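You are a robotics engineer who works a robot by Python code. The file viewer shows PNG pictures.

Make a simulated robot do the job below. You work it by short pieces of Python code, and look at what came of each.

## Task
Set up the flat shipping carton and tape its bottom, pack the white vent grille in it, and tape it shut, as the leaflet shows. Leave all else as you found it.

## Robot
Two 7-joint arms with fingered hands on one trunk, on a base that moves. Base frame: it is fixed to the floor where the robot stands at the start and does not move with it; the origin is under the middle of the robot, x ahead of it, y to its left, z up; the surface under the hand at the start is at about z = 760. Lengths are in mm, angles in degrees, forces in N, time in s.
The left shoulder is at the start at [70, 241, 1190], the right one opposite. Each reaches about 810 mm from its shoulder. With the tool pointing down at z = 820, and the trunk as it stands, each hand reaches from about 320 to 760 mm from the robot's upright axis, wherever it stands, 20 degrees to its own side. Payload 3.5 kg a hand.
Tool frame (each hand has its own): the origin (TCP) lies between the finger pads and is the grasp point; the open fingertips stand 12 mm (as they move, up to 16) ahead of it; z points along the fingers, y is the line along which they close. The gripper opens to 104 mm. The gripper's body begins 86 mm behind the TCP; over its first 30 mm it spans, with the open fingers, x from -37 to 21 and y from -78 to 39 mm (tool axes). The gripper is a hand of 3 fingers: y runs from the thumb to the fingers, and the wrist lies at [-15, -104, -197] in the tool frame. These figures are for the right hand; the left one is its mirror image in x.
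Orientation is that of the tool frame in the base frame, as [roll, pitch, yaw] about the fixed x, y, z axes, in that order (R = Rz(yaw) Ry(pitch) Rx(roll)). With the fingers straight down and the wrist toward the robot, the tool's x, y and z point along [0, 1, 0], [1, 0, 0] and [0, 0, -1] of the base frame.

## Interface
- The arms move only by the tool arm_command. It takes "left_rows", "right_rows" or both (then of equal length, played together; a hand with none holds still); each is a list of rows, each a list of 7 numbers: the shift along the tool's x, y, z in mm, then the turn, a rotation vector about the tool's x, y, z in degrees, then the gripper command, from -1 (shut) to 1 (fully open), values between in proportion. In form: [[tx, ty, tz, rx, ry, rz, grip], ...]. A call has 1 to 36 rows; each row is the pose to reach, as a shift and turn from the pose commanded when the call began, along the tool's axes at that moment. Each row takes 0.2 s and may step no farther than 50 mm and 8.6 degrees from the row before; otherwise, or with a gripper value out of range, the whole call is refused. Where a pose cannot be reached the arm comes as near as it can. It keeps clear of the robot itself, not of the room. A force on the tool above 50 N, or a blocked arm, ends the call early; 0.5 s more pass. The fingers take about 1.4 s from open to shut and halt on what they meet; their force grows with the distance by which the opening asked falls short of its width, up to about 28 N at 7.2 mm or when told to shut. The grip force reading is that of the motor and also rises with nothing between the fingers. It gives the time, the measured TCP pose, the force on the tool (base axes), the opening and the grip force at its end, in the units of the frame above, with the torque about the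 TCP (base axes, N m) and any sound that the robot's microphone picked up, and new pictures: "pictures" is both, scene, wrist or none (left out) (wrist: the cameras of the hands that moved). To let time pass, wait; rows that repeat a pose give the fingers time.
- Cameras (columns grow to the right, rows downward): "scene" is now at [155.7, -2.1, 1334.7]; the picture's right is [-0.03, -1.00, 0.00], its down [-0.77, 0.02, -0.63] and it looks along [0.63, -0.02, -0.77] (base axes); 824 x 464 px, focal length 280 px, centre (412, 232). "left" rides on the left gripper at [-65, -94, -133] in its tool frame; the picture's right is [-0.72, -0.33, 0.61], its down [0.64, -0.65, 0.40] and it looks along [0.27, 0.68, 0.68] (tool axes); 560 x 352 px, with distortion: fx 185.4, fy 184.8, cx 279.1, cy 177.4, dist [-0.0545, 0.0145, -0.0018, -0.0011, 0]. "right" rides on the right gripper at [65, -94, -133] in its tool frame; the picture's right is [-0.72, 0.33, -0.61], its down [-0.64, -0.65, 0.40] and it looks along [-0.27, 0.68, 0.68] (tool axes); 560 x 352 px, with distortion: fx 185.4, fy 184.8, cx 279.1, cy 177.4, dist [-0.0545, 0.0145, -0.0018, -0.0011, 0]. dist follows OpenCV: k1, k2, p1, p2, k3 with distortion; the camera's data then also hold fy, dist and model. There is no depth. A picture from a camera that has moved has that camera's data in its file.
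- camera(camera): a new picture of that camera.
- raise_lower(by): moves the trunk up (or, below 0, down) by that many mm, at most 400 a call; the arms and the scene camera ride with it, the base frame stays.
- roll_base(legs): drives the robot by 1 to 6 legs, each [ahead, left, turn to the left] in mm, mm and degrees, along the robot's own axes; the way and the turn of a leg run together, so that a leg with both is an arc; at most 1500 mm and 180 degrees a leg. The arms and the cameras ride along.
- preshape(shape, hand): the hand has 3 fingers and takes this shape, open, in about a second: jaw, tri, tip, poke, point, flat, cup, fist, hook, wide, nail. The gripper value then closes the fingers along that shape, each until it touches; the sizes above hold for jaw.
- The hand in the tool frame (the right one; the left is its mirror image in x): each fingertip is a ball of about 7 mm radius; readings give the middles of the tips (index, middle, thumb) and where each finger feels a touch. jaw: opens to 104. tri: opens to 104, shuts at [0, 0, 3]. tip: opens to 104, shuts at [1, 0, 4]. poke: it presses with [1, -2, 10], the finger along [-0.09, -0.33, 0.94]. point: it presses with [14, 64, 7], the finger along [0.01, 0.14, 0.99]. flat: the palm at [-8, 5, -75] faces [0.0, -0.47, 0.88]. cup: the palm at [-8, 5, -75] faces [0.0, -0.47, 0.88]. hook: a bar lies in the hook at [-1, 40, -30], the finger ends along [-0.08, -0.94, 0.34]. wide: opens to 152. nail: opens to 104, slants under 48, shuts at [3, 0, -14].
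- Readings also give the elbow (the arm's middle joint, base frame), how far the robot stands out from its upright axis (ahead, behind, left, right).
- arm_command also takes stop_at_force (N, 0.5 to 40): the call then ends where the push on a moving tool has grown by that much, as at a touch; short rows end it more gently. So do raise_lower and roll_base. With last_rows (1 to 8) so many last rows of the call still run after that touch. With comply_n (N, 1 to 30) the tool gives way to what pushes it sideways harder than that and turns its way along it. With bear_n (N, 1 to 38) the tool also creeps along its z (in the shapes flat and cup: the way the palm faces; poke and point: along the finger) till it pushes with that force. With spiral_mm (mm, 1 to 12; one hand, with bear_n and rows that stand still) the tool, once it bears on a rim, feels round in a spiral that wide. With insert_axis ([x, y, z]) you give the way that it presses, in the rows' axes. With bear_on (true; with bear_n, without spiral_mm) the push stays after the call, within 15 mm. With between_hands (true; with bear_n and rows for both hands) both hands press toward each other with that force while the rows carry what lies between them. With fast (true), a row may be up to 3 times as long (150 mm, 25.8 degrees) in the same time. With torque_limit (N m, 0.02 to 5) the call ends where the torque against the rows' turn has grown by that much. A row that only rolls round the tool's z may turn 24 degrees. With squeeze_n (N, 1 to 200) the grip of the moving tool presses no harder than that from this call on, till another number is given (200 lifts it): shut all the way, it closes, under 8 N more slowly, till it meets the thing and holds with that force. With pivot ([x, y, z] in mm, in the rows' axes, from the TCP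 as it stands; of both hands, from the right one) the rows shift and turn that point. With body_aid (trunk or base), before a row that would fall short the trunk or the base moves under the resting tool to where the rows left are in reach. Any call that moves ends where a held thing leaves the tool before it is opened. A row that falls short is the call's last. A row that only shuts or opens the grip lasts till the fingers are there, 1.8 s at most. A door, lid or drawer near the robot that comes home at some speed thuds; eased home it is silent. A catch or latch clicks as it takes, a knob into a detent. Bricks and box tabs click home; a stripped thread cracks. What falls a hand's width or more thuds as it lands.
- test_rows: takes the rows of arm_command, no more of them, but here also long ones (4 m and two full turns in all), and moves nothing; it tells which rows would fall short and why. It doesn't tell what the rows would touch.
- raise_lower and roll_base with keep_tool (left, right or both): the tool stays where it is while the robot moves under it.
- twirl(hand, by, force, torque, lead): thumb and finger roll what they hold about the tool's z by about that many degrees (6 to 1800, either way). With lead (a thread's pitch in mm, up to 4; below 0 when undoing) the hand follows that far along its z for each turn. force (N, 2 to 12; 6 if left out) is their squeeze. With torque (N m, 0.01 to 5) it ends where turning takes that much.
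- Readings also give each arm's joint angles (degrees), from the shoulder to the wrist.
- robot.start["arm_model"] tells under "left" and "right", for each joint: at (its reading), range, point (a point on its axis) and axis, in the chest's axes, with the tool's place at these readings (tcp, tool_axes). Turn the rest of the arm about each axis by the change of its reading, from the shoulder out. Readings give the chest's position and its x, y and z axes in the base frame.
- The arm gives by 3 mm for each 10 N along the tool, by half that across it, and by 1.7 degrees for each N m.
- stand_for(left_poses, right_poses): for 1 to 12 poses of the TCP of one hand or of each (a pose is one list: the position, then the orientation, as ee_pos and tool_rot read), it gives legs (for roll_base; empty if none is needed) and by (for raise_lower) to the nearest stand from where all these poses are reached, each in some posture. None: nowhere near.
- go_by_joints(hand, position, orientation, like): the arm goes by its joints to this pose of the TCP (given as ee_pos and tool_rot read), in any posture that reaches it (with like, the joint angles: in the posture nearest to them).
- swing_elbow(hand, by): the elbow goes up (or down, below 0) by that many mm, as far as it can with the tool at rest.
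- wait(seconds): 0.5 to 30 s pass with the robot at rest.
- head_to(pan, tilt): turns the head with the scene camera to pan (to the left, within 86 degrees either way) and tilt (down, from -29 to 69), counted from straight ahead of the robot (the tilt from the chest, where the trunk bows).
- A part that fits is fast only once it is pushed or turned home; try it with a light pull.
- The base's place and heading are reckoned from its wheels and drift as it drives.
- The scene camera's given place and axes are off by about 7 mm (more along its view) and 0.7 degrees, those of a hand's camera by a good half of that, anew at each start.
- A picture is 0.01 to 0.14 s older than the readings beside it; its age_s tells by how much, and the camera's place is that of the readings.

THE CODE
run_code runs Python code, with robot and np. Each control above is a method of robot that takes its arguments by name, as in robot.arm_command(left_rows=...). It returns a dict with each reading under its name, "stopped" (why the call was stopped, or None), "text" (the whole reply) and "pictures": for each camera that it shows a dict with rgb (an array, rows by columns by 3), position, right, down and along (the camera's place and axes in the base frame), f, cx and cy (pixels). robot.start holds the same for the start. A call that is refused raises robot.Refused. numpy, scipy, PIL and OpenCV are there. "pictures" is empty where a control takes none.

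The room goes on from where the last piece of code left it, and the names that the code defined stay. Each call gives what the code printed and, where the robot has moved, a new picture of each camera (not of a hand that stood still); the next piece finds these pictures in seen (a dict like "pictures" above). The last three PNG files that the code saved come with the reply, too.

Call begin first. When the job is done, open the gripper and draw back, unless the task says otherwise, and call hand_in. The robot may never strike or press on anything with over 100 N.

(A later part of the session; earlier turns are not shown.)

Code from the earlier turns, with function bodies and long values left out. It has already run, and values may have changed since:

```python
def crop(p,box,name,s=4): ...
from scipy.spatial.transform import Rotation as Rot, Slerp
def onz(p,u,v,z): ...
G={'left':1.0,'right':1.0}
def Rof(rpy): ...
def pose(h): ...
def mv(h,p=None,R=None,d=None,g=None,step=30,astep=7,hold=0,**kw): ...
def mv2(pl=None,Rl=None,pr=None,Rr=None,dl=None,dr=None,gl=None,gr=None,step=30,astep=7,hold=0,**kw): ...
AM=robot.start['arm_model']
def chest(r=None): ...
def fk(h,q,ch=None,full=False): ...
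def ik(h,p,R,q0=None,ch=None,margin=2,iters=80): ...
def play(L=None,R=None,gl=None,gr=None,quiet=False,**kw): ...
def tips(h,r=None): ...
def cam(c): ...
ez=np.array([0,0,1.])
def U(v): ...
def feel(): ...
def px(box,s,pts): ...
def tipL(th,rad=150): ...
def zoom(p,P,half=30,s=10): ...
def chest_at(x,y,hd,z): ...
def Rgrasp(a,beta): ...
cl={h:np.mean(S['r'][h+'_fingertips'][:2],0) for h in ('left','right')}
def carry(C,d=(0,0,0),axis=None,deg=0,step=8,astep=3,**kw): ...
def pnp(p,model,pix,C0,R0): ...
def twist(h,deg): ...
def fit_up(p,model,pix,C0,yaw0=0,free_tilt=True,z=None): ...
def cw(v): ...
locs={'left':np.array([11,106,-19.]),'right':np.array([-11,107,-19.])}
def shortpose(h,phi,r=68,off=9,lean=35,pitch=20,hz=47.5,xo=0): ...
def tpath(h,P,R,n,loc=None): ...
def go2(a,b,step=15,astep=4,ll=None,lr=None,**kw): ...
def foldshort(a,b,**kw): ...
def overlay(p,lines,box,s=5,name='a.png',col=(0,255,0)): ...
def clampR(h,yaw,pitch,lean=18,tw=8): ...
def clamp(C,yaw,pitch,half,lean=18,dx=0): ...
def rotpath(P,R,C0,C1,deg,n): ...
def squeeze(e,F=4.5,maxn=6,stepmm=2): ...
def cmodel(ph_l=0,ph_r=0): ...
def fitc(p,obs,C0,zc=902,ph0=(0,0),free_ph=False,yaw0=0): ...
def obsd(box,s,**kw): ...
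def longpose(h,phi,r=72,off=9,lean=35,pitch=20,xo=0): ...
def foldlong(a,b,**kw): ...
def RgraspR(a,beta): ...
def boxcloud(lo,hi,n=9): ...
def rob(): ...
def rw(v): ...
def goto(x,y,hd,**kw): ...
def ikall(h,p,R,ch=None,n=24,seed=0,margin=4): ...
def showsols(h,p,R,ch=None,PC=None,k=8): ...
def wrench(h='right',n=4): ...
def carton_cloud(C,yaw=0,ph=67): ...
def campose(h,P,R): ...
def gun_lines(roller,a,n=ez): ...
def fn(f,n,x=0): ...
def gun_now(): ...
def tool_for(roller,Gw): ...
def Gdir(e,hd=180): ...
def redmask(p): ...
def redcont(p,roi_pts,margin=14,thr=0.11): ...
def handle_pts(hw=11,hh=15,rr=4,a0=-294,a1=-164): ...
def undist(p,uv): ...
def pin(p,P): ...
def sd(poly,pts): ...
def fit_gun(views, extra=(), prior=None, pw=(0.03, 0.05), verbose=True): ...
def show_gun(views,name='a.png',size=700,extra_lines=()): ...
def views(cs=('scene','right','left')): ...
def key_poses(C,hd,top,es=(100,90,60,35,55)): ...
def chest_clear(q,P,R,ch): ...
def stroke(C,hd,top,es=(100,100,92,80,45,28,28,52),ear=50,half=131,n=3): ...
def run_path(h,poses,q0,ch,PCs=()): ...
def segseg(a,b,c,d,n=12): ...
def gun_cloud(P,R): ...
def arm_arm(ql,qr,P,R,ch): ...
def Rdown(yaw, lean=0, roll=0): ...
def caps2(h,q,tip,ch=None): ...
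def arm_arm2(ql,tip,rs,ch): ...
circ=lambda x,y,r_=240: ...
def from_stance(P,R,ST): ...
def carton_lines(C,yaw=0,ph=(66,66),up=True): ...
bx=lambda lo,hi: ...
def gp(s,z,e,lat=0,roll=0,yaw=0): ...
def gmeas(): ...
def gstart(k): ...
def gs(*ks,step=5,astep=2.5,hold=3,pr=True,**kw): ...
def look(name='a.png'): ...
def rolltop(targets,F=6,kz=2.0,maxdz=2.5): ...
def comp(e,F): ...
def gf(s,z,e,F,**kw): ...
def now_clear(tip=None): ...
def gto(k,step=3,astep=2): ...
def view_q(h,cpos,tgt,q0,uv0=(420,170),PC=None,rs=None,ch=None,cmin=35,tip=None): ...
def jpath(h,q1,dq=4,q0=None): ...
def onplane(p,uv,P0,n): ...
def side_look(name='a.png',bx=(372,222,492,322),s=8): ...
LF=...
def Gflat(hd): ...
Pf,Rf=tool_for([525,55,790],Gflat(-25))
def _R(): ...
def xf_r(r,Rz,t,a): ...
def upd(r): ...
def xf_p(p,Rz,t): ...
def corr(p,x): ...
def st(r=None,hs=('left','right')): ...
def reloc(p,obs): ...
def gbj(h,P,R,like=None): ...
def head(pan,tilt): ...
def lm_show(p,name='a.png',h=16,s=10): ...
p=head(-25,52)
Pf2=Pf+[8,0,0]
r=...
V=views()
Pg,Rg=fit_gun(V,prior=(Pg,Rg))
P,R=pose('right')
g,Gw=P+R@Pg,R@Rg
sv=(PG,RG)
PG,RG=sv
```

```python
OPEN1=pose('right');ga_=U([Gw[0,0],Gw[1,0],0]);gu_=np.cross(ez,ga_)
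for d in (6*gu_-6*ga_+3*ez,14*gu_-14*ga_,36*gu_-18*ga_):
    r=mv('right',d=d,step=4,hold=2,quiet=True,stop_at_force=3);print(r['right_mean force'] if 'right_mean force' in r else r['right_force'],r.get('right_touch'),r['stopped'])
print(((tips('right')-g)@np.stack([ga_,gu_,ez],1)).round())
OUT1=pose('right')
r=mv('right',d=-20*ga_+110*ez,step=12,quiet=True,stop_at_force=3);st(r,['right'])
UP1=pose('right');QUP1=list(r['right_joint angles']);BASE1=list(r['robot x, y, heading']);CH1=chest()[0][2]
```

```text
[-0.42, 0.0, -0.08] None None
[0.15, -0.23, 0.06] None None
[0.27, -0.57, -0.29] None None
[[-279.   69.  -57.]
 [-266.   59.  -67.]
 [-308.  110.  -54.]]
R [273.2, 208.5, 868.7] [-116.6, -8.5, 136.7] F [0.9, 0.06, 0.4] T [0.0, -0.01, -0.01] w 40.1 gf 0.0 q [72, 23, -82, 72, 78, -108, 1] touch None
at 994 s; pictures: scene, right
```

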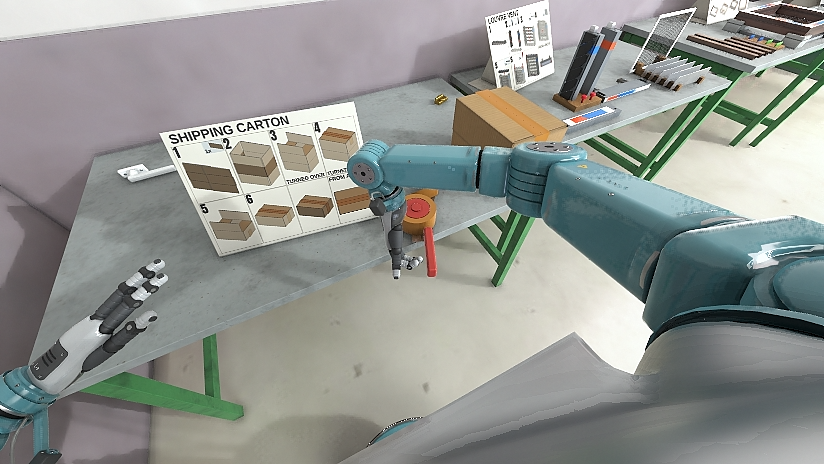

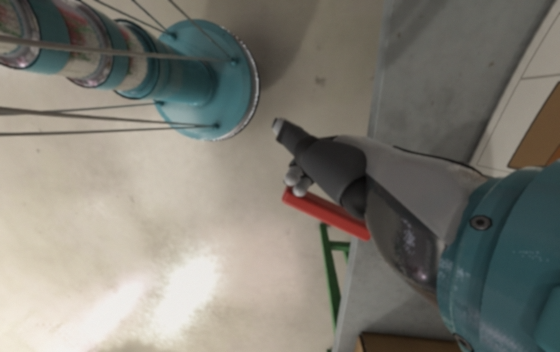

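```python
r=mv('right',d=[-30,0,70],step=20,quiet=True)
r=goto(-260,420,0)
qR=[10,28,9,83,60,-40,-20];P,R=fk('right',qR);print(P.round(),(P+R@locs['right']).round())
STC=(30,-198,0)
for z in (1200,1260):
  ch=chest_at(*STC,z)
  for C_,pit in (([562,-198,902],-10),([562,-198,970],-10),([562,-198,970],45),([562,-198,970],85),([562,-198,891],85),([562,-198,891],-15),([562,-198,930],40),([562,-198,825],80)):
    (Pl,Rl),(Pr,Rr)=clamp(C_,0,pit,100);q,e=ik('right',Pr,Rr,[30,30,-30,80,80,-60,0],ch);J=fk('right',q,ch,True)[2]
    print(z,C_,pit,q.round(),round(e,1),'wr',J[5].round(),'cam',(Pr+Rr@[65,-94,-133]).round())
```

```text
base [-259.4, 422.0, -0.1] None chest [-216.8, 418.4, 1215.6]
[278.  28. 791.] [373.   5. 839.]
1200 [562, -198, 902] -10 [  60.   18.  -29.   73.   82. -102.  123.] 0.1 wr [ 595. -435. 1133.] cam [ 663. -363. 1103.]
1200 [562, -198, 970] -10 [  67.   18.  -28.   75.   86. -107.  130.] 0.0 wr [ 595. -435. 1201.] cam [ 663. -363. 1171.]
1200 [562, -198, 970] 45 [ 29.  30. -20. 130.  56. -76. 112.] 0.0 wr [ 392. -435. 1129.] cam [ 455. -363. 1168.]
1200 [562, -198, 970] 85 [ -2.  21. -14. 126.  54. -32.  53.] 0.0 wr [ 329. -435.  983.] cam [ 353. -363. 1053.]
1200 [562, -198, 891] 85 [ -4.  21. -17. 112.  77. -23.  24.] 0.0 wr [ 329. -435.  904.] cam [ 353. -363.  974.]
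1200 [562, -198, 891] -15 [  62.   16.  -29.   65.   83. -104.  121.] 0.1 wr [ 615. -435. 1118.] cam [ 680. -363. 1082.]
1200 [562, -198, 930] 40 [ 28.  30. -21. 125.  57. -75. 110.] 0.0 wr [ 406. -435. 1104.] cam [ 473. -363. 1136.]
1200 [562, -198, 825] 80 [ -4.  18. -17. 102.  87. -24.  13.] 0.2 wr [ 331. -435.  858.] cam [ 361. -363.  926.]
1260 [562, -198, 902] -10 [ 56.  16. -31.  63.  79. -97. 112.] 0.0 wr [ 595. -435. 1133.] cam [ 663. -363. 1103.]
1260 [562, -198, 970] -10 [  61.   17.  -29.   68.   82. -103.  121.] 0.0 wr [ 595. -435. 1201.] cam [ 663. -363. 1171.]
1260 [562, -198, 970] 45 [ 21.  29. -21. 122.  53. -67. 102.] 0.0 wr [ 391. -435. 1129.] cam [ 455. -363. 1168.]
1260 [562, -198, 970] 85 [ -3.  21. -17. 113.  71. -24.  33.] 0.3 wr [ 329. -435.  983.] cam [ 353. -363. 1053.]
1260 [562, -198, 891] 85 [ -4.  14. -14.  96.  98. -28.  -4.] 0.0 wr [ 329. -435.  904.] cam [ 353. -363.  974.]
1260 [562, -198, 891] -15 [ 60.  13. -31.  51.  79. -99. 109.] 0.0 wr [ 615. -435. 1118.] cam [ 680. -363. 1082.]
1260 [562, -198, 930] 40 [ 21.  28. -23. 116.  55. -66. 101.] 0.0 wr [ 406. -435. 1104.] cam [ 473. -363. 1136.]
1260 [562, -198, 825] 80 [ -2.  10. -13.  84. 103. -31. -12.] 0.0 wr [ 331. -435.  858.] cam [ 361. -363.  926.]
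at 997 s; pictures: scene, right, left
```

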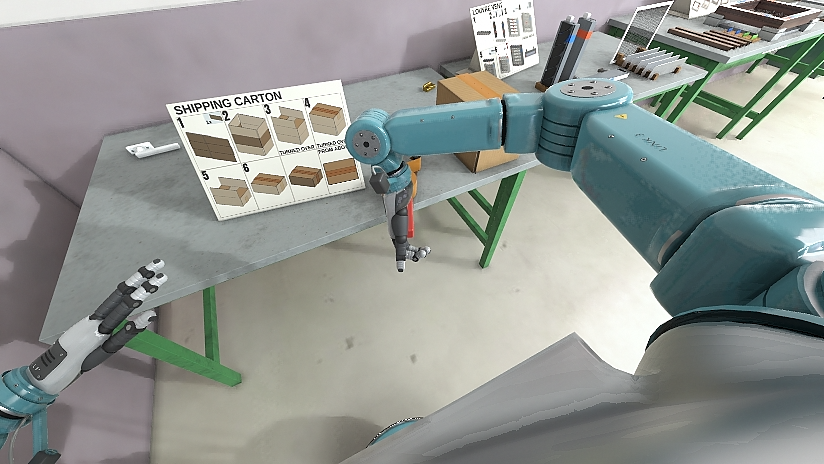

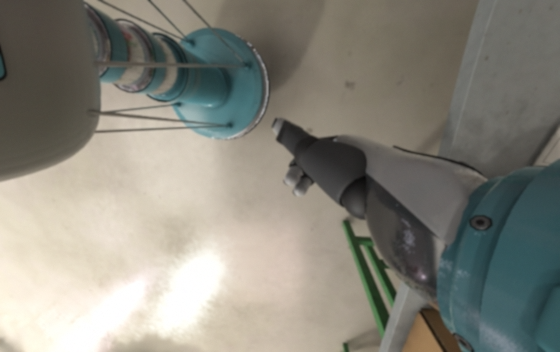

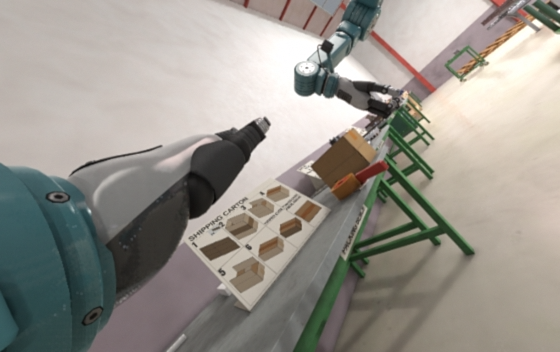

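```python
r=upd(robot.raise_lower(by=45))
(Pl,Rl),(Pr,Rr)=[from_stance(P,R,STC) for P,R in clamp([520,-198,1030],0,25,160)]
r=gbj('right',Pr,Rr,like=[35,35,-25,115,65,-85,115]);st(r,['right'])
r=upd(robot.preshape(shape='flat',hand='right'));G['right']=1
r=gbj('left',Pl,Rl,like=[35,35,-25,115,65,-85,-115]);st(r,['left'])
print(r['stands out'],tips('left').round(),tips('right').round())
```

```text
R [179.9, 300.8, 1113.4] [-103.9, -27.1, 8.4] F [0.31, -0.08, -0.1] T [-0.03, 0.01, 0.02] w 40.1 gf 0.0 q [50, 55, -38, 120, 89, -68, 122] touch None
L [181.2, 544.3, 1113.8] [-103.8, 27.3, 171.1] F [-0.29, -0.22, 0.0] T [0.02, 0.04, -0.01] w 96.1 gf 0.1 q [-44, 124, 36, 120, -43, 22, -86] touch None
[519.0, 240.0, 558.0, 554.0] [[ 239.  582. 1042.]
 [ 222.  582. 1021.]
 [ 245.  594. 1093.]] [[ 237.  262. 1040.]
 [ 221.  263. 1021.]
 [ 243.  251. 1094.]]
at 1006 s; pictures: scene, right, left
```

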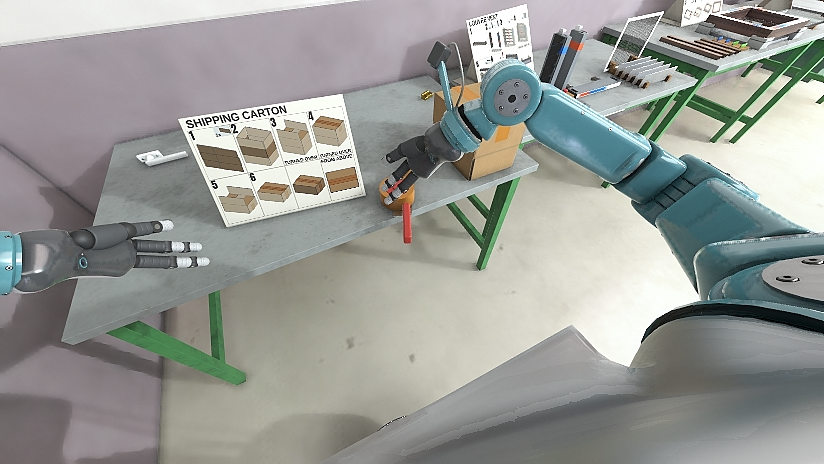

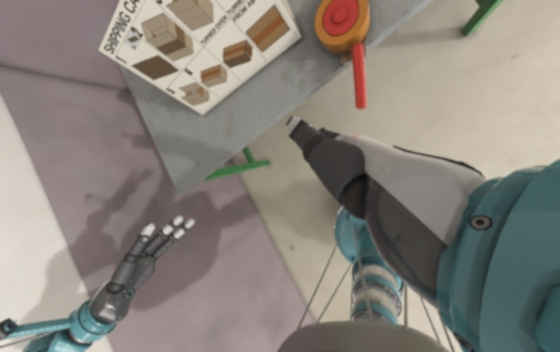

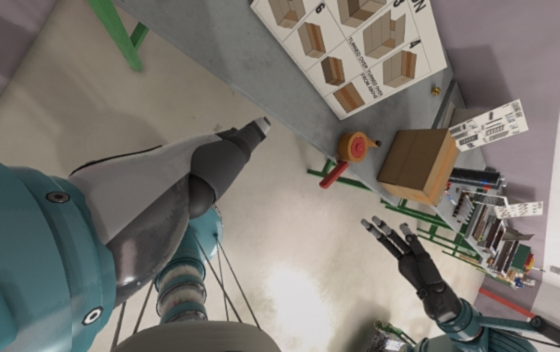

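```python
s=showsols('left',Pl,Rl,k=8)
for q0 in ([50,55,-38,120,89,-68,-122],[50,55,-38,120,89,-68,122],[50,55,-38,120,89,-68,-58]):
    P,R=fk('left',q0);print((P-Pl).round(),np.degrees(Rot.from_matrix(R.T@Rl).magnitude()).round())
print(AM['left']['range'])
```

```text
q [  34.   22.   -2.  120.   70. -106.  114.] elbow [ -48.  771. 1025.] marg 9 (431, 'fing') 
   q [  34.   25.   -4.  120.   72. -103.  116.] elbow [ -51.  787. 1031.] marg 12 (431, 'fing') 
   q [ 46.  54. -33. 120.  89. -70. 121.] elbow [ -64.  895. 1131.] marg 24 (431, 'fing') 
   q [ 63.  63. -55. 120. -85.  57. -60.] elbow [ -65.  918. 1187.] marg 24 (431, 'fing') 
   q [ 87.  67. -85. 120. 103. -46. 118.] elbow [ -64.  926. 1240.] marg 24 (431, 'fing') 
   q [ 134.   57. -143.  120.  -46.   23.  -83.] elbow [ -53.  902. 1353.] marg 4 (431, 'fing') 
   q [ 135.   57. -143.  120.  134.  -23.   97.] elbow [ -53.  902. 1354.] marg 4 (431, 'fing') 
   q [ -37.  133.   23.  120.  -11.   17. -114.] elbow [ -45.  872. 1399.] marg 14 (431, 'fing') 
[ 35.  36. -32.] 116.0
[ 1. -9. -1.] 0.0
[  3.  46. -54.] 180.0
[[-66.0, 170.0], [-23.0, 147.0], [-147.0, 147.0], [2.0, 144.0], [-164.0, 164.0], [-115.0, 115.0], [-172.0, 172.0]]
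at 1006 s; pictures: none, as the robot has not moved
```

```python
r=gbj('left',Pl,Rl,like=[46,52,-33,120,89,-70,121]);st(r,['left'])
r=goto(-260,-198,0)
r=goto(20,-198,0,stop_at_force=6)
p=head(0,50);cv_=lm_show(p);pS6=p
box=(330,130,500,310);crop(p,box,'b.png',6)
```

```text
L [181.7, 542.4, 1112.9] [-103.7, 27.2, 171.5] F [-0.7, -0.05, -0.1] T [-0.01, -0.02, 0.0] w 96.1 gf 0.0 q [50, 57, -38, 120, 90, -66, 121] touch None
base [-260.7, -199.5, -0.9] None chest [-227.0, -197.2, 1260.2]
base [13.7, -193.3, -0.1] None chest [42.8, -194.0, 1258.8]
at 1023 s; pictures: scene, right, left, a.png, b.png
```

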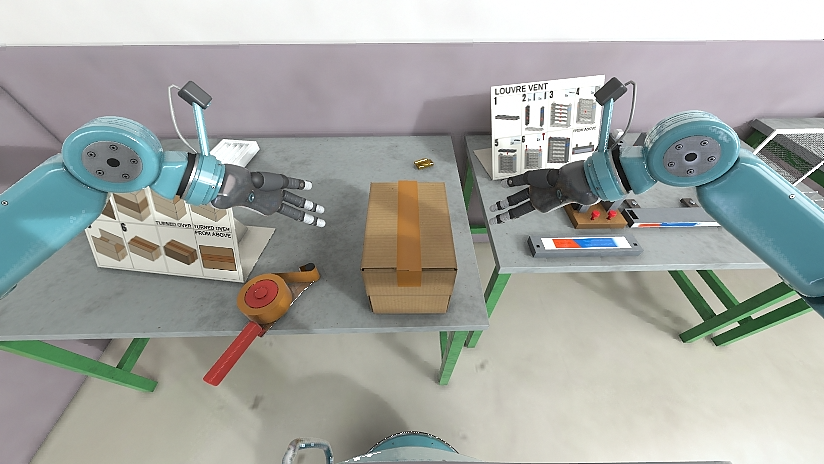

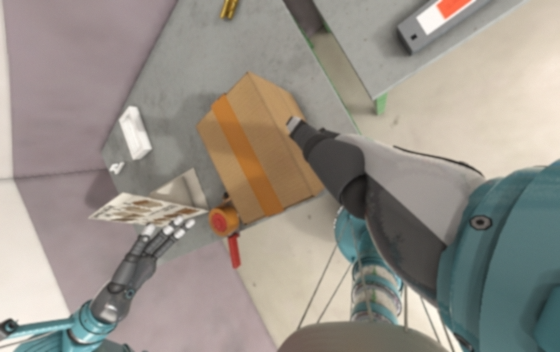

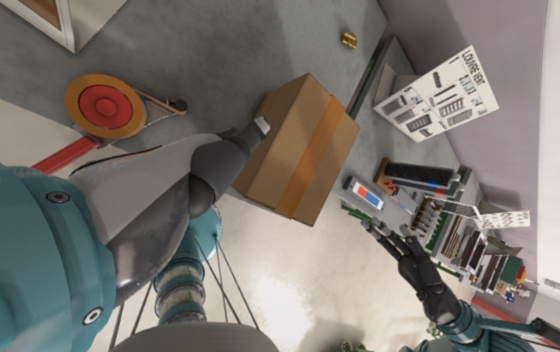

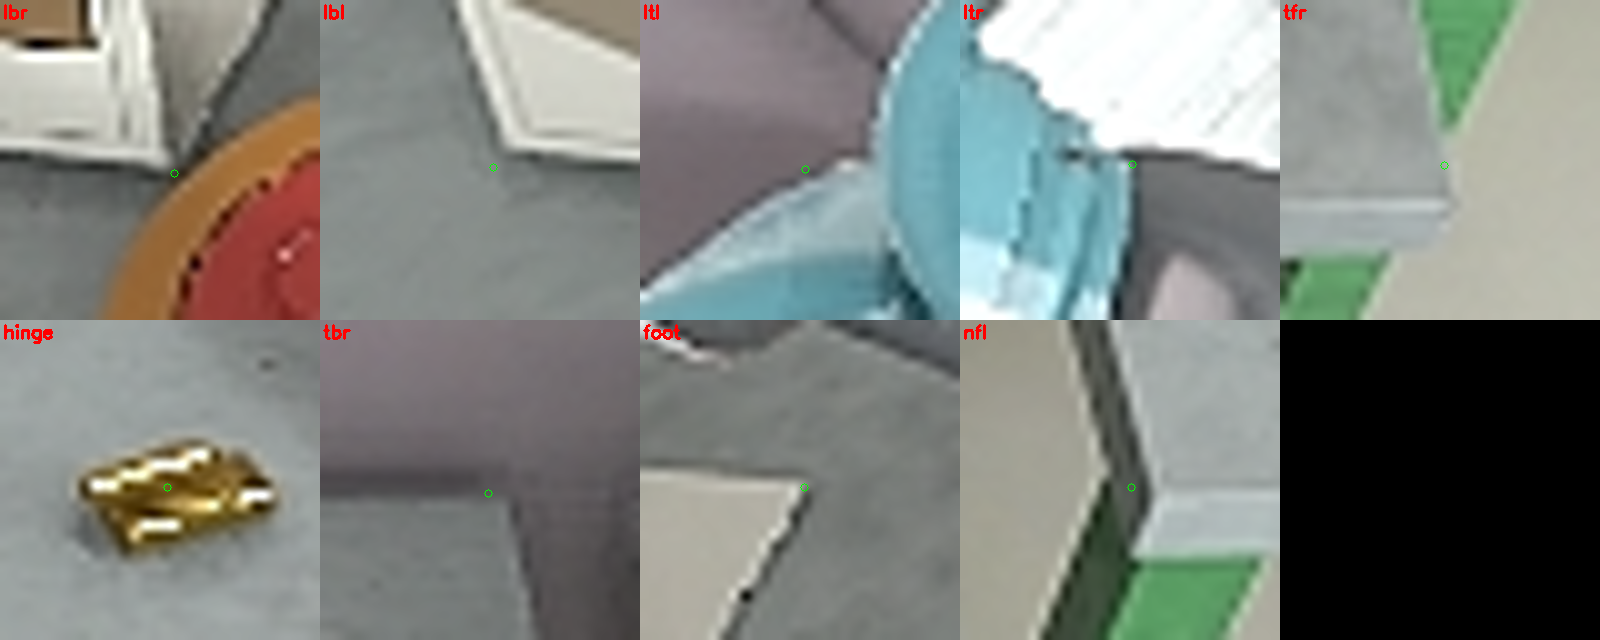

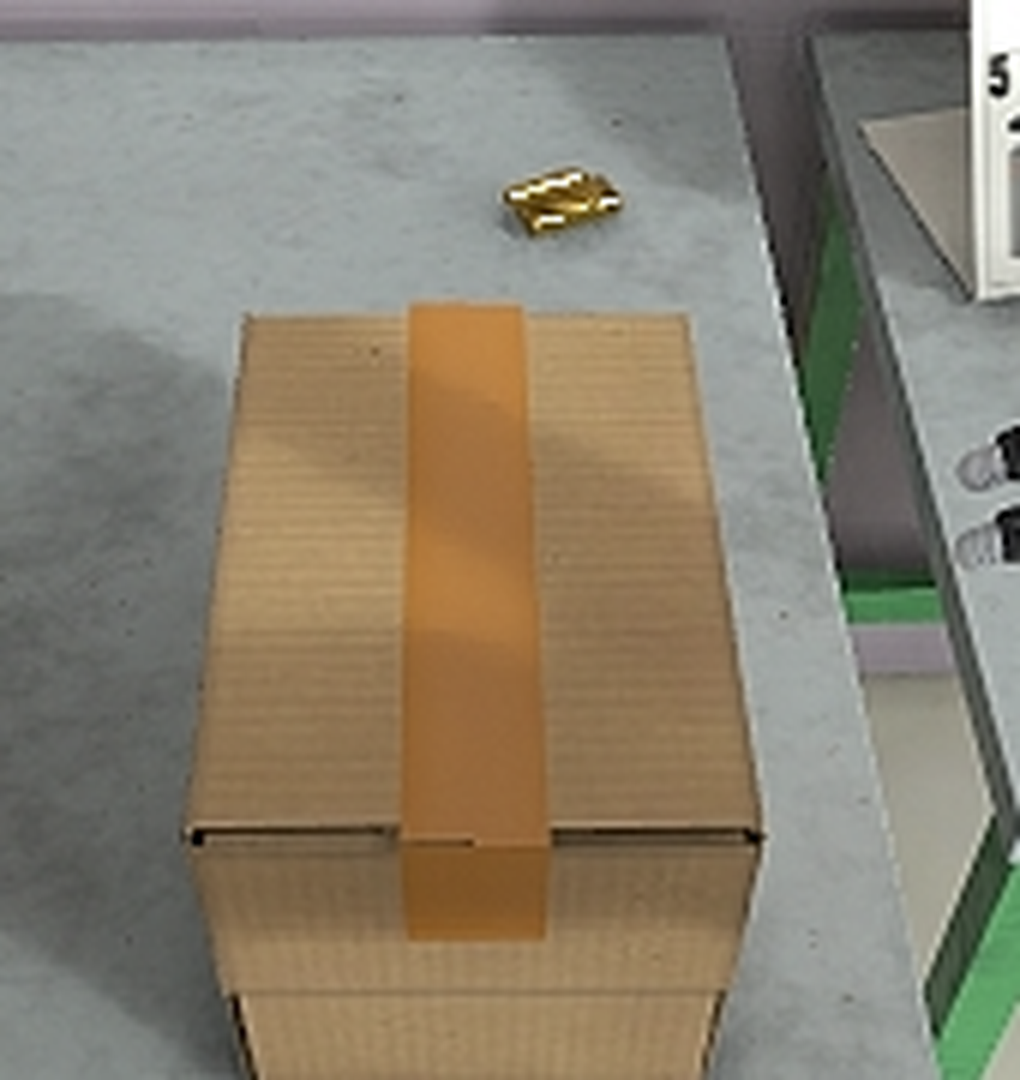

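```python
pS6=reloc(pS6,cv_(lbr=(174,167),lbl=(507,152),tfr=(1452,201),hinge=(178,492),tbr=(507,497),foot=(808,485),nfl=(1153,492)))
ob=obsd(box,6,tln=(184,834),tlf=(245,314),trf=(689,315),trn=(767,836),bln=(224,994),brn=(729,992))
x=fitc(pS6,ob,[562,-198]);CB=np.array([x[0],x[1],902.]);YB=x[2]
print('ear',[(onplane(pS6,uv,CB-[131,0,0],np.array([1,0,0.]))).round(1) for uv in px(box,6,[(407,940),(546,940),(470,993)])])
print('tape',[onz(pS6,*uv,955).round(1) for uv in px(box,6,[(409,304),(523,304),(401,842),(551,846)])])
GUN1=(np.array([534,56,788.]),-23.5)
overlay(pS6,gun_lines(GUN1[0],Gflat(GUN1[1])[:,0]),(190,240,340,400),6,'a.png');
```

```text
drift [ 1.95 -3.71  0.52] res [ 0.4  0.6  0.2  0.3 -0.3 -1.3  0.5  0.2  0.   0.3  0.6  0.2 -1.2  1.3]
base now [17.4, -196.9, 0.42]
C [ 568.1 -191.1] yaw 1.0 shear 1.2 flaps [0. 0.] res 1.26
ear [array([ 437.1, -169.4,  889.4]), array([ 437.1, -217.6,  889.2]), array([ 437.1, -190.8,  850.5])]
tape [array([ 699.5, -164.6,  955. ]), array([ 699.5, -212.2,  955. ]), array([ 435.2, -170.1,  955. ]), array([ 433.6, -217.5,  955. ])]
at 1023 s; pictures: a.png
```

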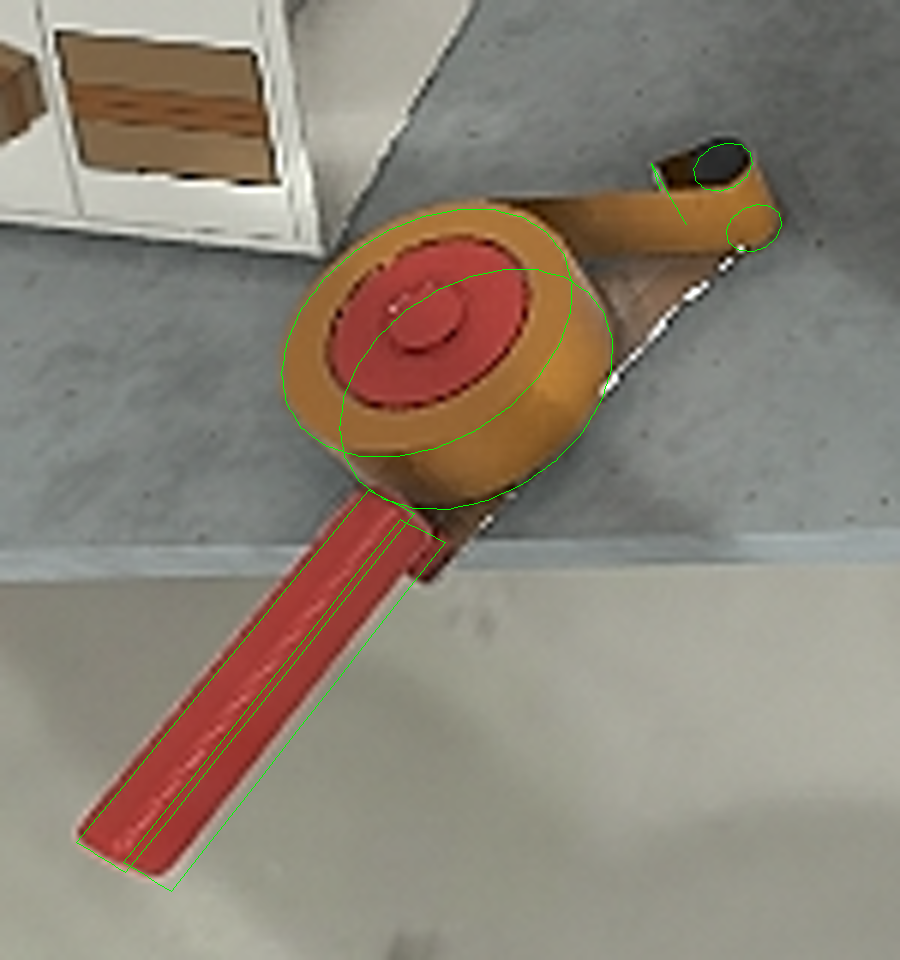

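```python
CC0=np.array([CB[0],CB[1],890.]);YB=0.6;ey=Rof([0,0,YB])[:,1]
def goC(C_,pit,half,step=15,astep=4,**kw):
    a,b=clamp(C_,YB,pit,half);return go2(a,b,step,astep,ll=cl['left'],lr=cl['right'],**kw)
r=goC(CC0+[0,0,90],-8,135)
r=goC(CC0,-8,122)
r=goC(CC0,-8,101,step=5);st()
f=squeeze(ey,7,maxn=10,stepmm=1.5);print(f)
```

```text
L [572.5, -128.8, 988.7] [-99.4, -5.5, 172.82] F [-0.08, 1.1, 0.1] T [0.07, 0.01, 0.04] w 96.1 gf 0.2 q [65, 20, -51, 53, 95, -86, 106] touch None
R [571.2, -251.0, 986.9] [-99.4, 5.6, 8.12] F [0.58, -0.96, 0.1] T [-0.05, -0.0, 0.04] w 96.1 gf 0.0 q [64, 20, -50, 54, 94, -86, 107] touch None
  L [ 572.5 -128.7  988.8] F [-0.24, 0.18, 0.11] touch None mid [556.8 -89.7 889.2] | R [ 571.2 -251.1  987.1] F [0.29, -0.78, -0.28] touch [None, [-9.6, 105.6, -13.4], None] mid [ 555.7 -291.2  886.7]
  L [ 572.3 -129.5  988.1] F [0.2, 2.46, -0.68] touch [[-12.4, 95.5, -18.6], [9.7, 105.4, -13.6], None] mid [556.7 -90.  888.9] | R [ 572.9 -250.3  985.7] F [0.08, -1.99, -0.07] touch [[11.4, 95.2, -19.3], [-10.4, 105.9, -14.1], None] mid [ 558.  -290.1  884.7]
  L [ 571.7 -130.3  988.4] F [-0.22, 3.22, -0.13] touch [[-12.2, 96.2, -19.0], [9.9, 105.4, -13.1], None] mid [556.2 -89.8 888.6] | R [ 573.  -249.7  985.4] F [0.09, -2.71, -0.39] touch [[12.5, 95.8, -18.8], [-10.2, 105.8, -14.8], None] mid [ 558.  -289.4  884.8]
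  L [ 573.4 -132.3  988. ] F [-0.15, 4.18, -0.09] touch [[-12.1, 95.0, -20.1], [10.1, 105.8, -14.6], None] mid [557.4 -90.8 886.6] | R [ 572.5 -248.2  985.3] F [-0.05, -4.58, 0.21] touch [[12.3, 94.5, -18.7], [-9.4, 104.3, -14.8], None] mid [ 556.7 -288.7  885.9]
  L [ 572.6 -131.6  986.5] F [-0.29, 5.97, 0.7] touch [[-12.0, 94.3, -19.2], [10.2, 104.0, -13.7], None] mid [556.8 -91.  888. ] | R [ 573.2 -248.7  984.8] F [-0.01, -5.43, 0.19] touch [[12.1, 96.0, -20.3], [-9.9, 106.2, -15.6], None] mid [ 558.4 -290.8  884. ]
  L [ 573.6 -133.9  989.4] F [0.43, 6.07, 2.29] touch [None, [11.1, 107.2, -16.1], None] mid [558.3 -92.2 888.2] | R [ 573.3 -248.2  984.3] F [-0.6, -6.66, -0.42] touch [[13.2, 94.5, -19.7], [-9.6, 105.1, -15.3], None] mid [ 559.1 -289.5  885.1]
  L [ 573.4 -133.2  986.9] F [0.6, 8.04, 1.17] touch [[-12.2, 95.9, -21.0], [8.8, 106.0, -16.4], None] mid [558.2 -91.2 887.6] | R [ 573.9 -248.3  985.3] F [-0.3, -7.32, 0.72] touch [[11.8, 94.8, -20.1], [-10.1, 105.8, -15.1], None] mid [ 558.3 -289.4  886.6]
7.674866597874821
at 1037 s; pictures: scene, right, left
```

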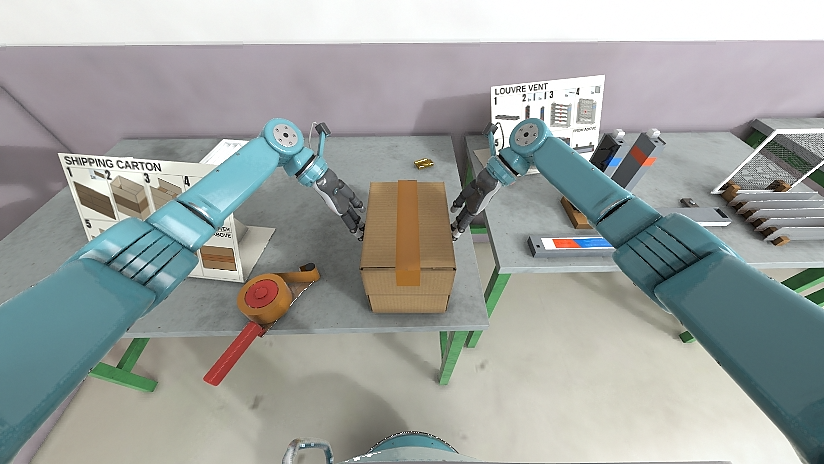

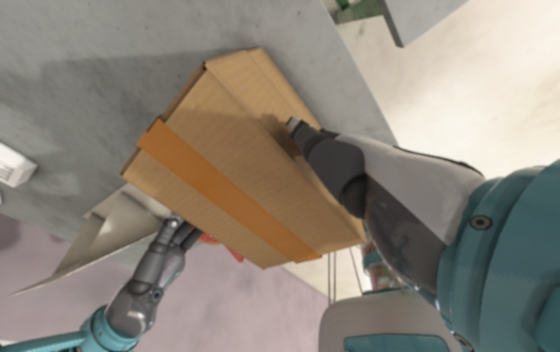

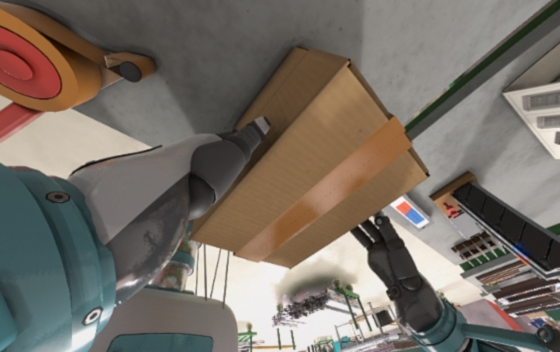

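```python
r=carry(CC0,d=(0,0,70));feel()
C1=CC0+[0,0,70]
r=carry(C1,axis=-ey,deg=45);feel()
r=carry(C1,axis=-ey,deg=45);feel();st()
p=cam('scene');box=(320,110,500,330);crop(p,box,'a.png',5)
```

```text
L [ 571.4 -132.5 1057.2] F [-0.3, 7.05, -0.75] touch [[-12.5, 94.8, -20.0], [9.7, 105.0, -15.3], None] mid [555.7 -90.7 957.6] | R [ 574.7 -248.  1055. ] F [0.33, -6.66, -1.07] touch [[12.7, 95.0, -19.4], [-10.5, 105.3, -13.6], None] mid [ 559.3 -289.   956.2]
  L [ 503.9 -133.  1030.5] F [0.24, 6.57, -0.79] touch [[-11.3, 95.1, -19.2], [10.1, 103.9, -14.5], None] mid [561.7 -91.7 950.4] | R [ 505.  -247.5 1033. ] F [-0.05, -6.4, -0.52] touch [[11.8, 94.5, -19.2], [-10.5, 106.0, -14.9], None] mid [ 562.7 -289.5  951.1]
  L [ 472.4 -135.6  966.3] F [0.18, 7.25, -0.35] touch [[-12.2, 93.4, -18.8], [9.5, 104.9, -13.5], None] mid [570.  -93.4 949.4] | R [ 473.8 -246.9  965.1] F [0.08, -7.75, -0.77] touch [[11.8, 94.7, -21.6], [-9.9, 106.1, -15.9], None] mid [ 573.8 -288.6  949.7]
L [472.4, -135.6, 966.3] [-147.8, 81.6, 134.52] F [0.18, 7.25, -0.35] T [0.01, 0.03, 0.67] w 95.9 gf 0.0 q [12, 37, -40, 110, 16, -8, 105] touch [[-12.2, 93.4, -18.8], [9.5, 104.9, -13.5], None]
R [473.8, -246.9, 965.1] [-145.3, -81.8, 44.42] F [0.08, -7.75, -0.77] T [-0.04, 0.11, -0.7] w 96.0 gf 0.1 q [12, 37, -40, 109, 18, -7, 104] touch [[11.8, 94.7, -21.6], [-9.9, 106.1, -15.9], None]
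at 1050 s; pictures: scene, right, left, a.png
```

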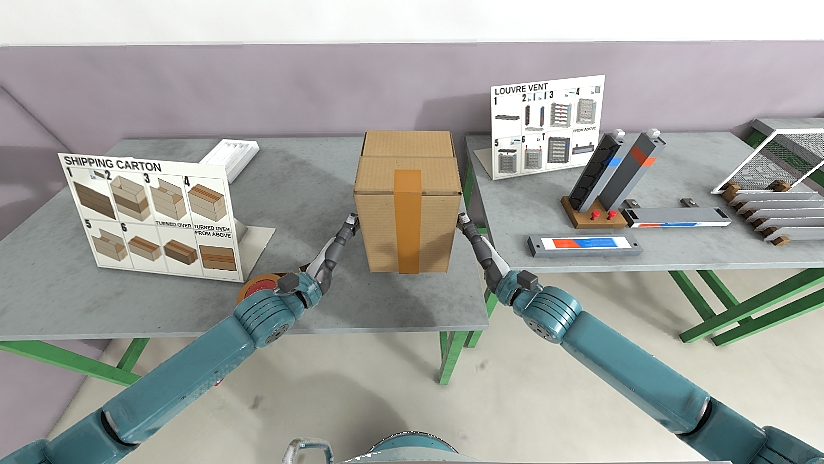

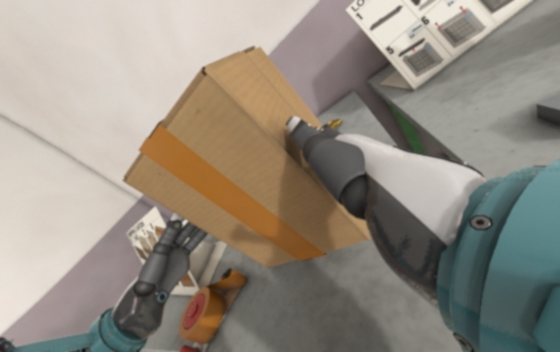

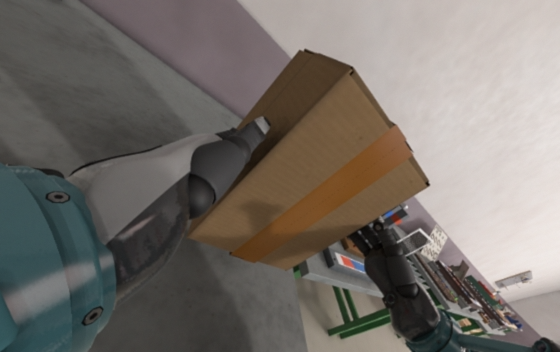

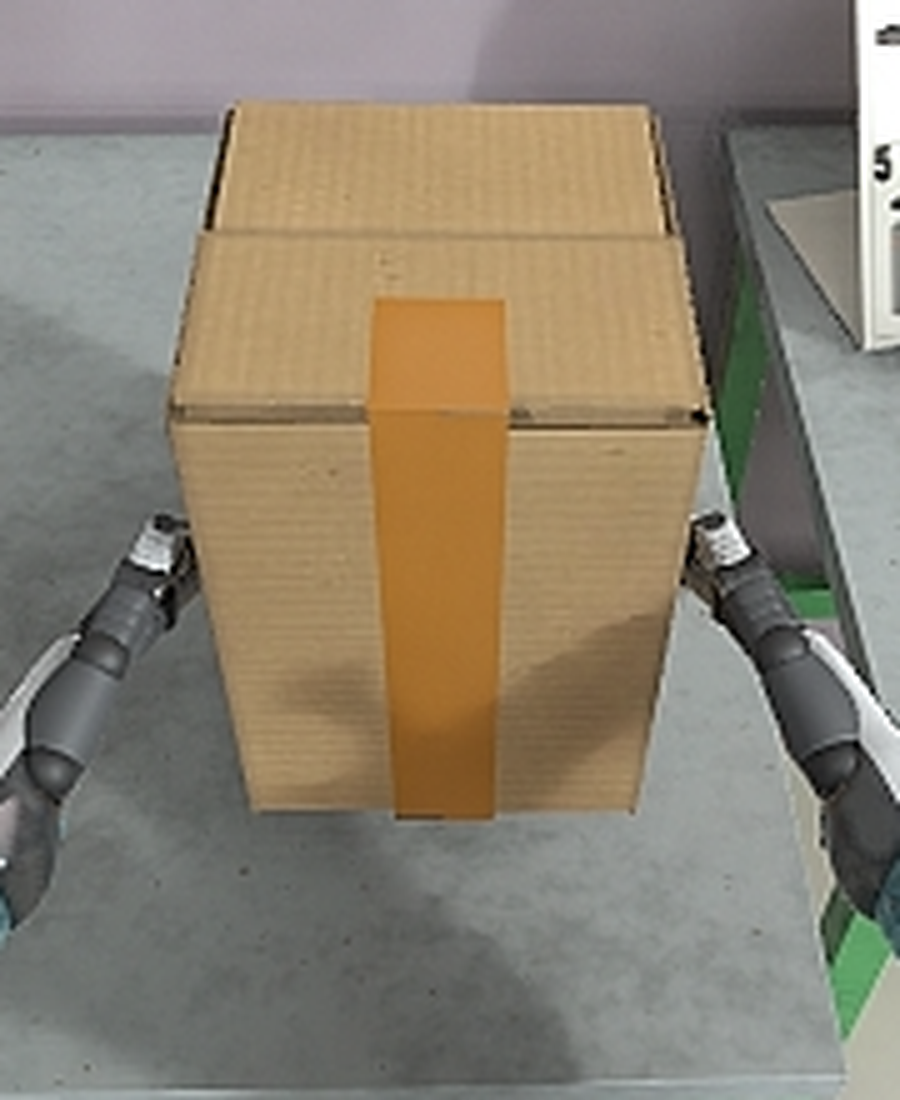

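```python
r=carry(C1,d=(0,0,-60));feel()
for k in range(8):
    r=carry(C1,d=(0,0,-2.5));r=feel()
    if r['left_mean force'][2]+r['right_mean force'][2]>0.3: break
r=mv2(dl=8*ey,dr=-8*ey,step=2,quiet=True);r=mv2(dl=22*ey,dr=-22*ey,step=8,quiet=True)
p=cam('scene');box=(330,130,490,310);crop(p,box,'a.png',6);pS7=p
```

```text
L [ 473.6 -133.   906.8] F [0.07, 7.35, -0.63] touch [[-12.5, 93.3, -18.6], [11.6, 105.3, -15.1], None] mid [571.2 -90.6 890. ] | R [ 473.7 -247.1  905. ] F [-0.19, -7.36, -0.55] touch [[12.5, 94.6, -17.8], [-10.8, 103.4, -14.0], None] mid [ 572.1 -286.9  887.7]
  L [ 473.5 -134.   903.7] F [-0.16, 6.56, -0.4] touch [[-12.0, 94.7, -20.3], [9.6, 105.7, -15.1], None] mid [573.5 -90.  887.3] | R [ 473.2 -247.   901.5] F [0.32, -6.6, -1.23] touch [[12.3, 94.4, -18.6], [-9.0, 104.1, -13.5], None] mid [ 571.3 -286.5  884.4]
  L [ 473.6 -134.6  900.1] F [0.16, 6.74, -0.3] touch [[-12.1, 94.6, -18.9], [10.3, 104.7, -14.5], None] mid [571.8 -92.2 883.3] | R [ 473.2 -247.5  899.9] F [0.05, -6.04, 0.87] touch [[12.1, 95.5, -18.6], [-9.1, 104.7, -14.7], None] mid [ 572.4 -288.9  884.4]
at 1058 s; pictures: scene, right, left, a.png
```

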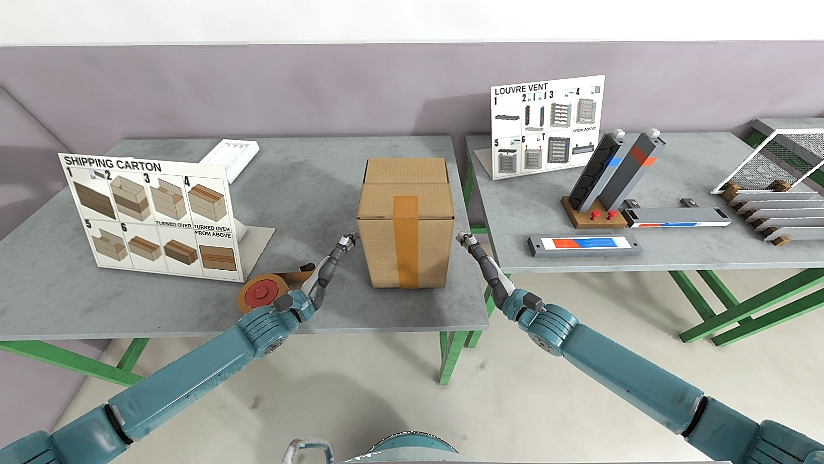

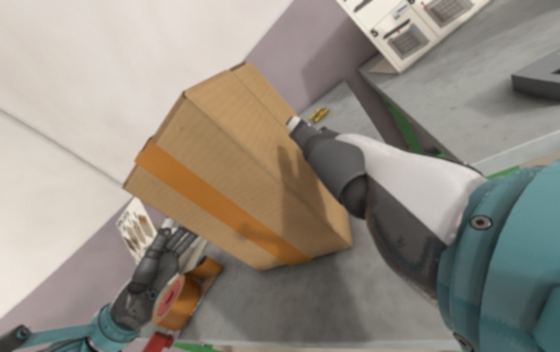

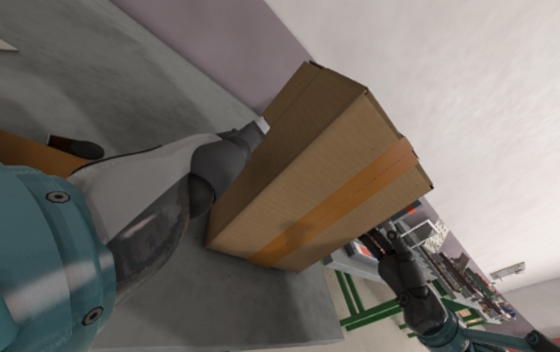

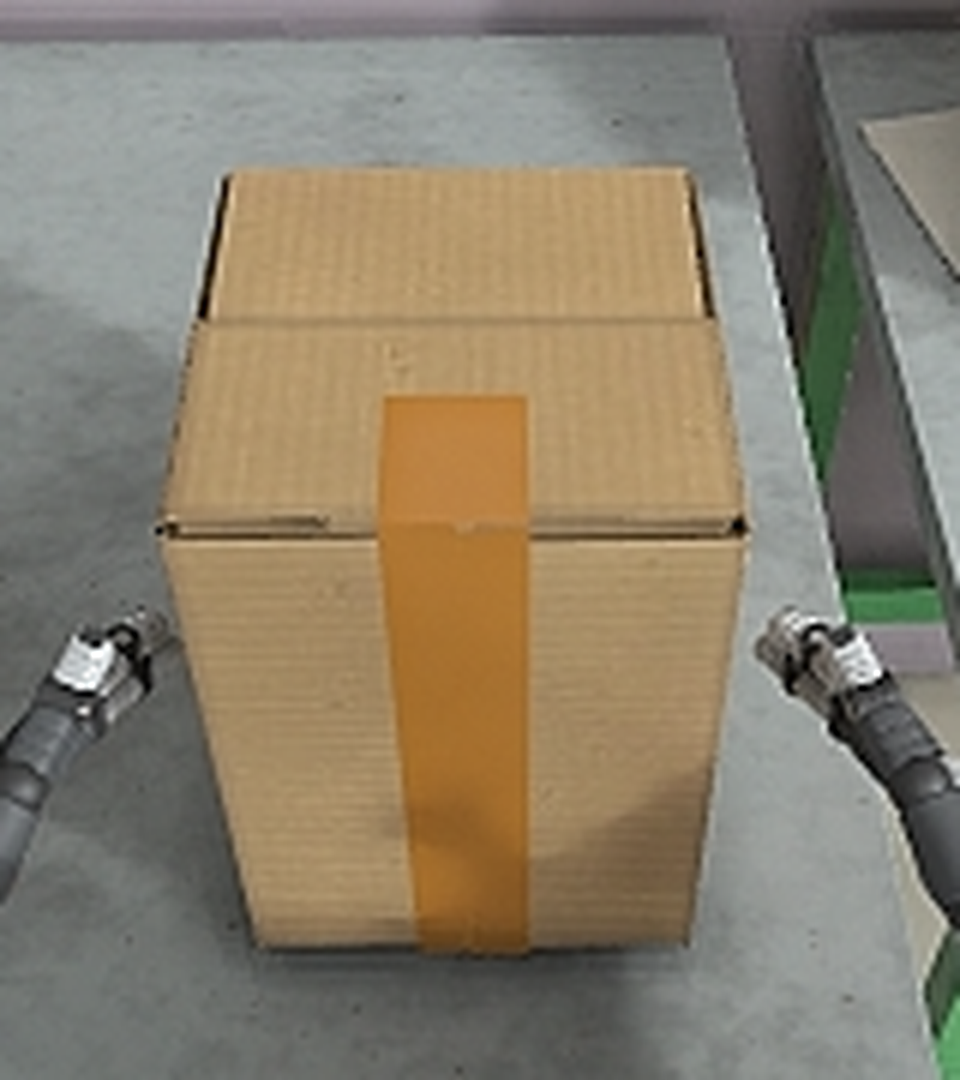

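```python
q_=[onz(pS7,*uv,1022) for uv in px(box,6,[(157,529),(750,525),(197,320),(717,318),(455,396)])];print(np.round(q_,1))
print([onz(pS7,*uv,764).round(1) for uv in px(box,6,[(257,947),(690,945)])])
mid=(q_[0]+q_[1])/2;YB=np.degrees(np.arctan2(-(q_[0]-q_[1])[0],(q_[0]-q_[1])[1]));print(mid,YB);ey=Rof([0,0,YB])[:,1]
CC1=np.array([mid[0]+62,mid[1],892.])
r=goC(CC1,40,132);r=goC(CC1,-10,130)
r=goC(CC1,-10,99,step=5)
f=squeeze(ey,7,maxn=10,stepmm=1.5);print(f)
```

```text
[[ 508.2  -93.8 1022. ]
 [ 509.6 -280.2 1022. ]
 [ 609.2  -95.  1022. ]
 [ 610.  -278.7 1022. ]
 [ 569.5 -186.6 1022. ]]
[array([504.2, -97.8, 764. ]), array([ 504.8, -284. ,  764. ])]
[ 508.89 -187.   1022.  ] 0.4248498658866789
  L [ 578.  -127.9  988.3] F [0.15, 1.95, 0.45] touch [[-13.0, 95.8, -18.4], [9.5, 104.4, -14.0], None] mid [558.7 -87.7 888.2] | R [ 579.8 -244.6  988.9] F [-0.07, -2.48, 0.07] touch [[12.7, 94.8, -19.6], [-10.5, 105.0, -14.9], None] mid [ 561.5 -285.3  889.4]
  L [ 576.9 -127.4  988. ] F [-0.11, 3.11, 0.08] touch [[-12.3, 94.8, -20.2], [9.8, 106.1, -15.1], None] mid [556.5 -87.1 887.4] | R [ 578.9 -245.5  987.9] F [-0.19, -2.92, 0.1] touch [[13.5, 96.0, -18.4], [-10.0, 105.5, -13.3], None] mid [ 560.7 -286.4  888.4]
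  L [ 576.9 -127.   986.7] F [0.72, 5.14, 0.03] touch [[-12.1, 95.5, -18.5], [10.1, 104.5, -13.7], None] mid [557.4 -87.4 887.7] | R [ 581.4 -243.5  989.6] F [-0.14, -4.48, 1.05] touch [[13.0, 96.7, -19.6], [-9.1, 105.8, -14.8], None] mid [ 562.9 -284.8  889.6]
  L [ 576.7 -128.5  987.7] F [0.39, 6.44, 0.17] touch [[-11.9, 95.0, -18.9], [10.1, 104.7, -13.6], None] mid [557.4 -88.5 889.7] | R [ 581.6 -244.   988.9] F [-0.29, -6.0, -0.59] touch [[12.1, 95.4, -19.4], [-9.1, 104.5, -14.3], None] mid [ 563.1 -285.   890.1]
  L [ 579.  -129.5  987. ] F [-0.4, 5.92, 1.44] touch [[-12.0, 95.6, -21.5], [10.2, 105.7, -16.0], None] mid [560.1 -87.5 887.7] | R [ 580.2 -244.   988. ] F [0.25, -6.65, 0.27] touch [[12.5, 95.0, -18.6], [-10.4, 104.8, -13.7], None] mid [ 561.8 -284.9  889.3]
  L [ 578.2 -128.6  987.1] F [-0.15, 9.06, 0.27] touch [[-12.6, 95.8, -20.1], [9.6, 104.9, -15.4], None] mid [559.4 -86.6 888.8] | R [ 579.5 -241.4  987.1] F [0.7, -8.35, 1.7] touch [[11.8, 95.4, -19.6], [-9.6, 105.0, -15.2], None] mid [ 561.4 -283.4  888.3]
8.707912047531867
at 1073 s; pictures: scene, right, left
```

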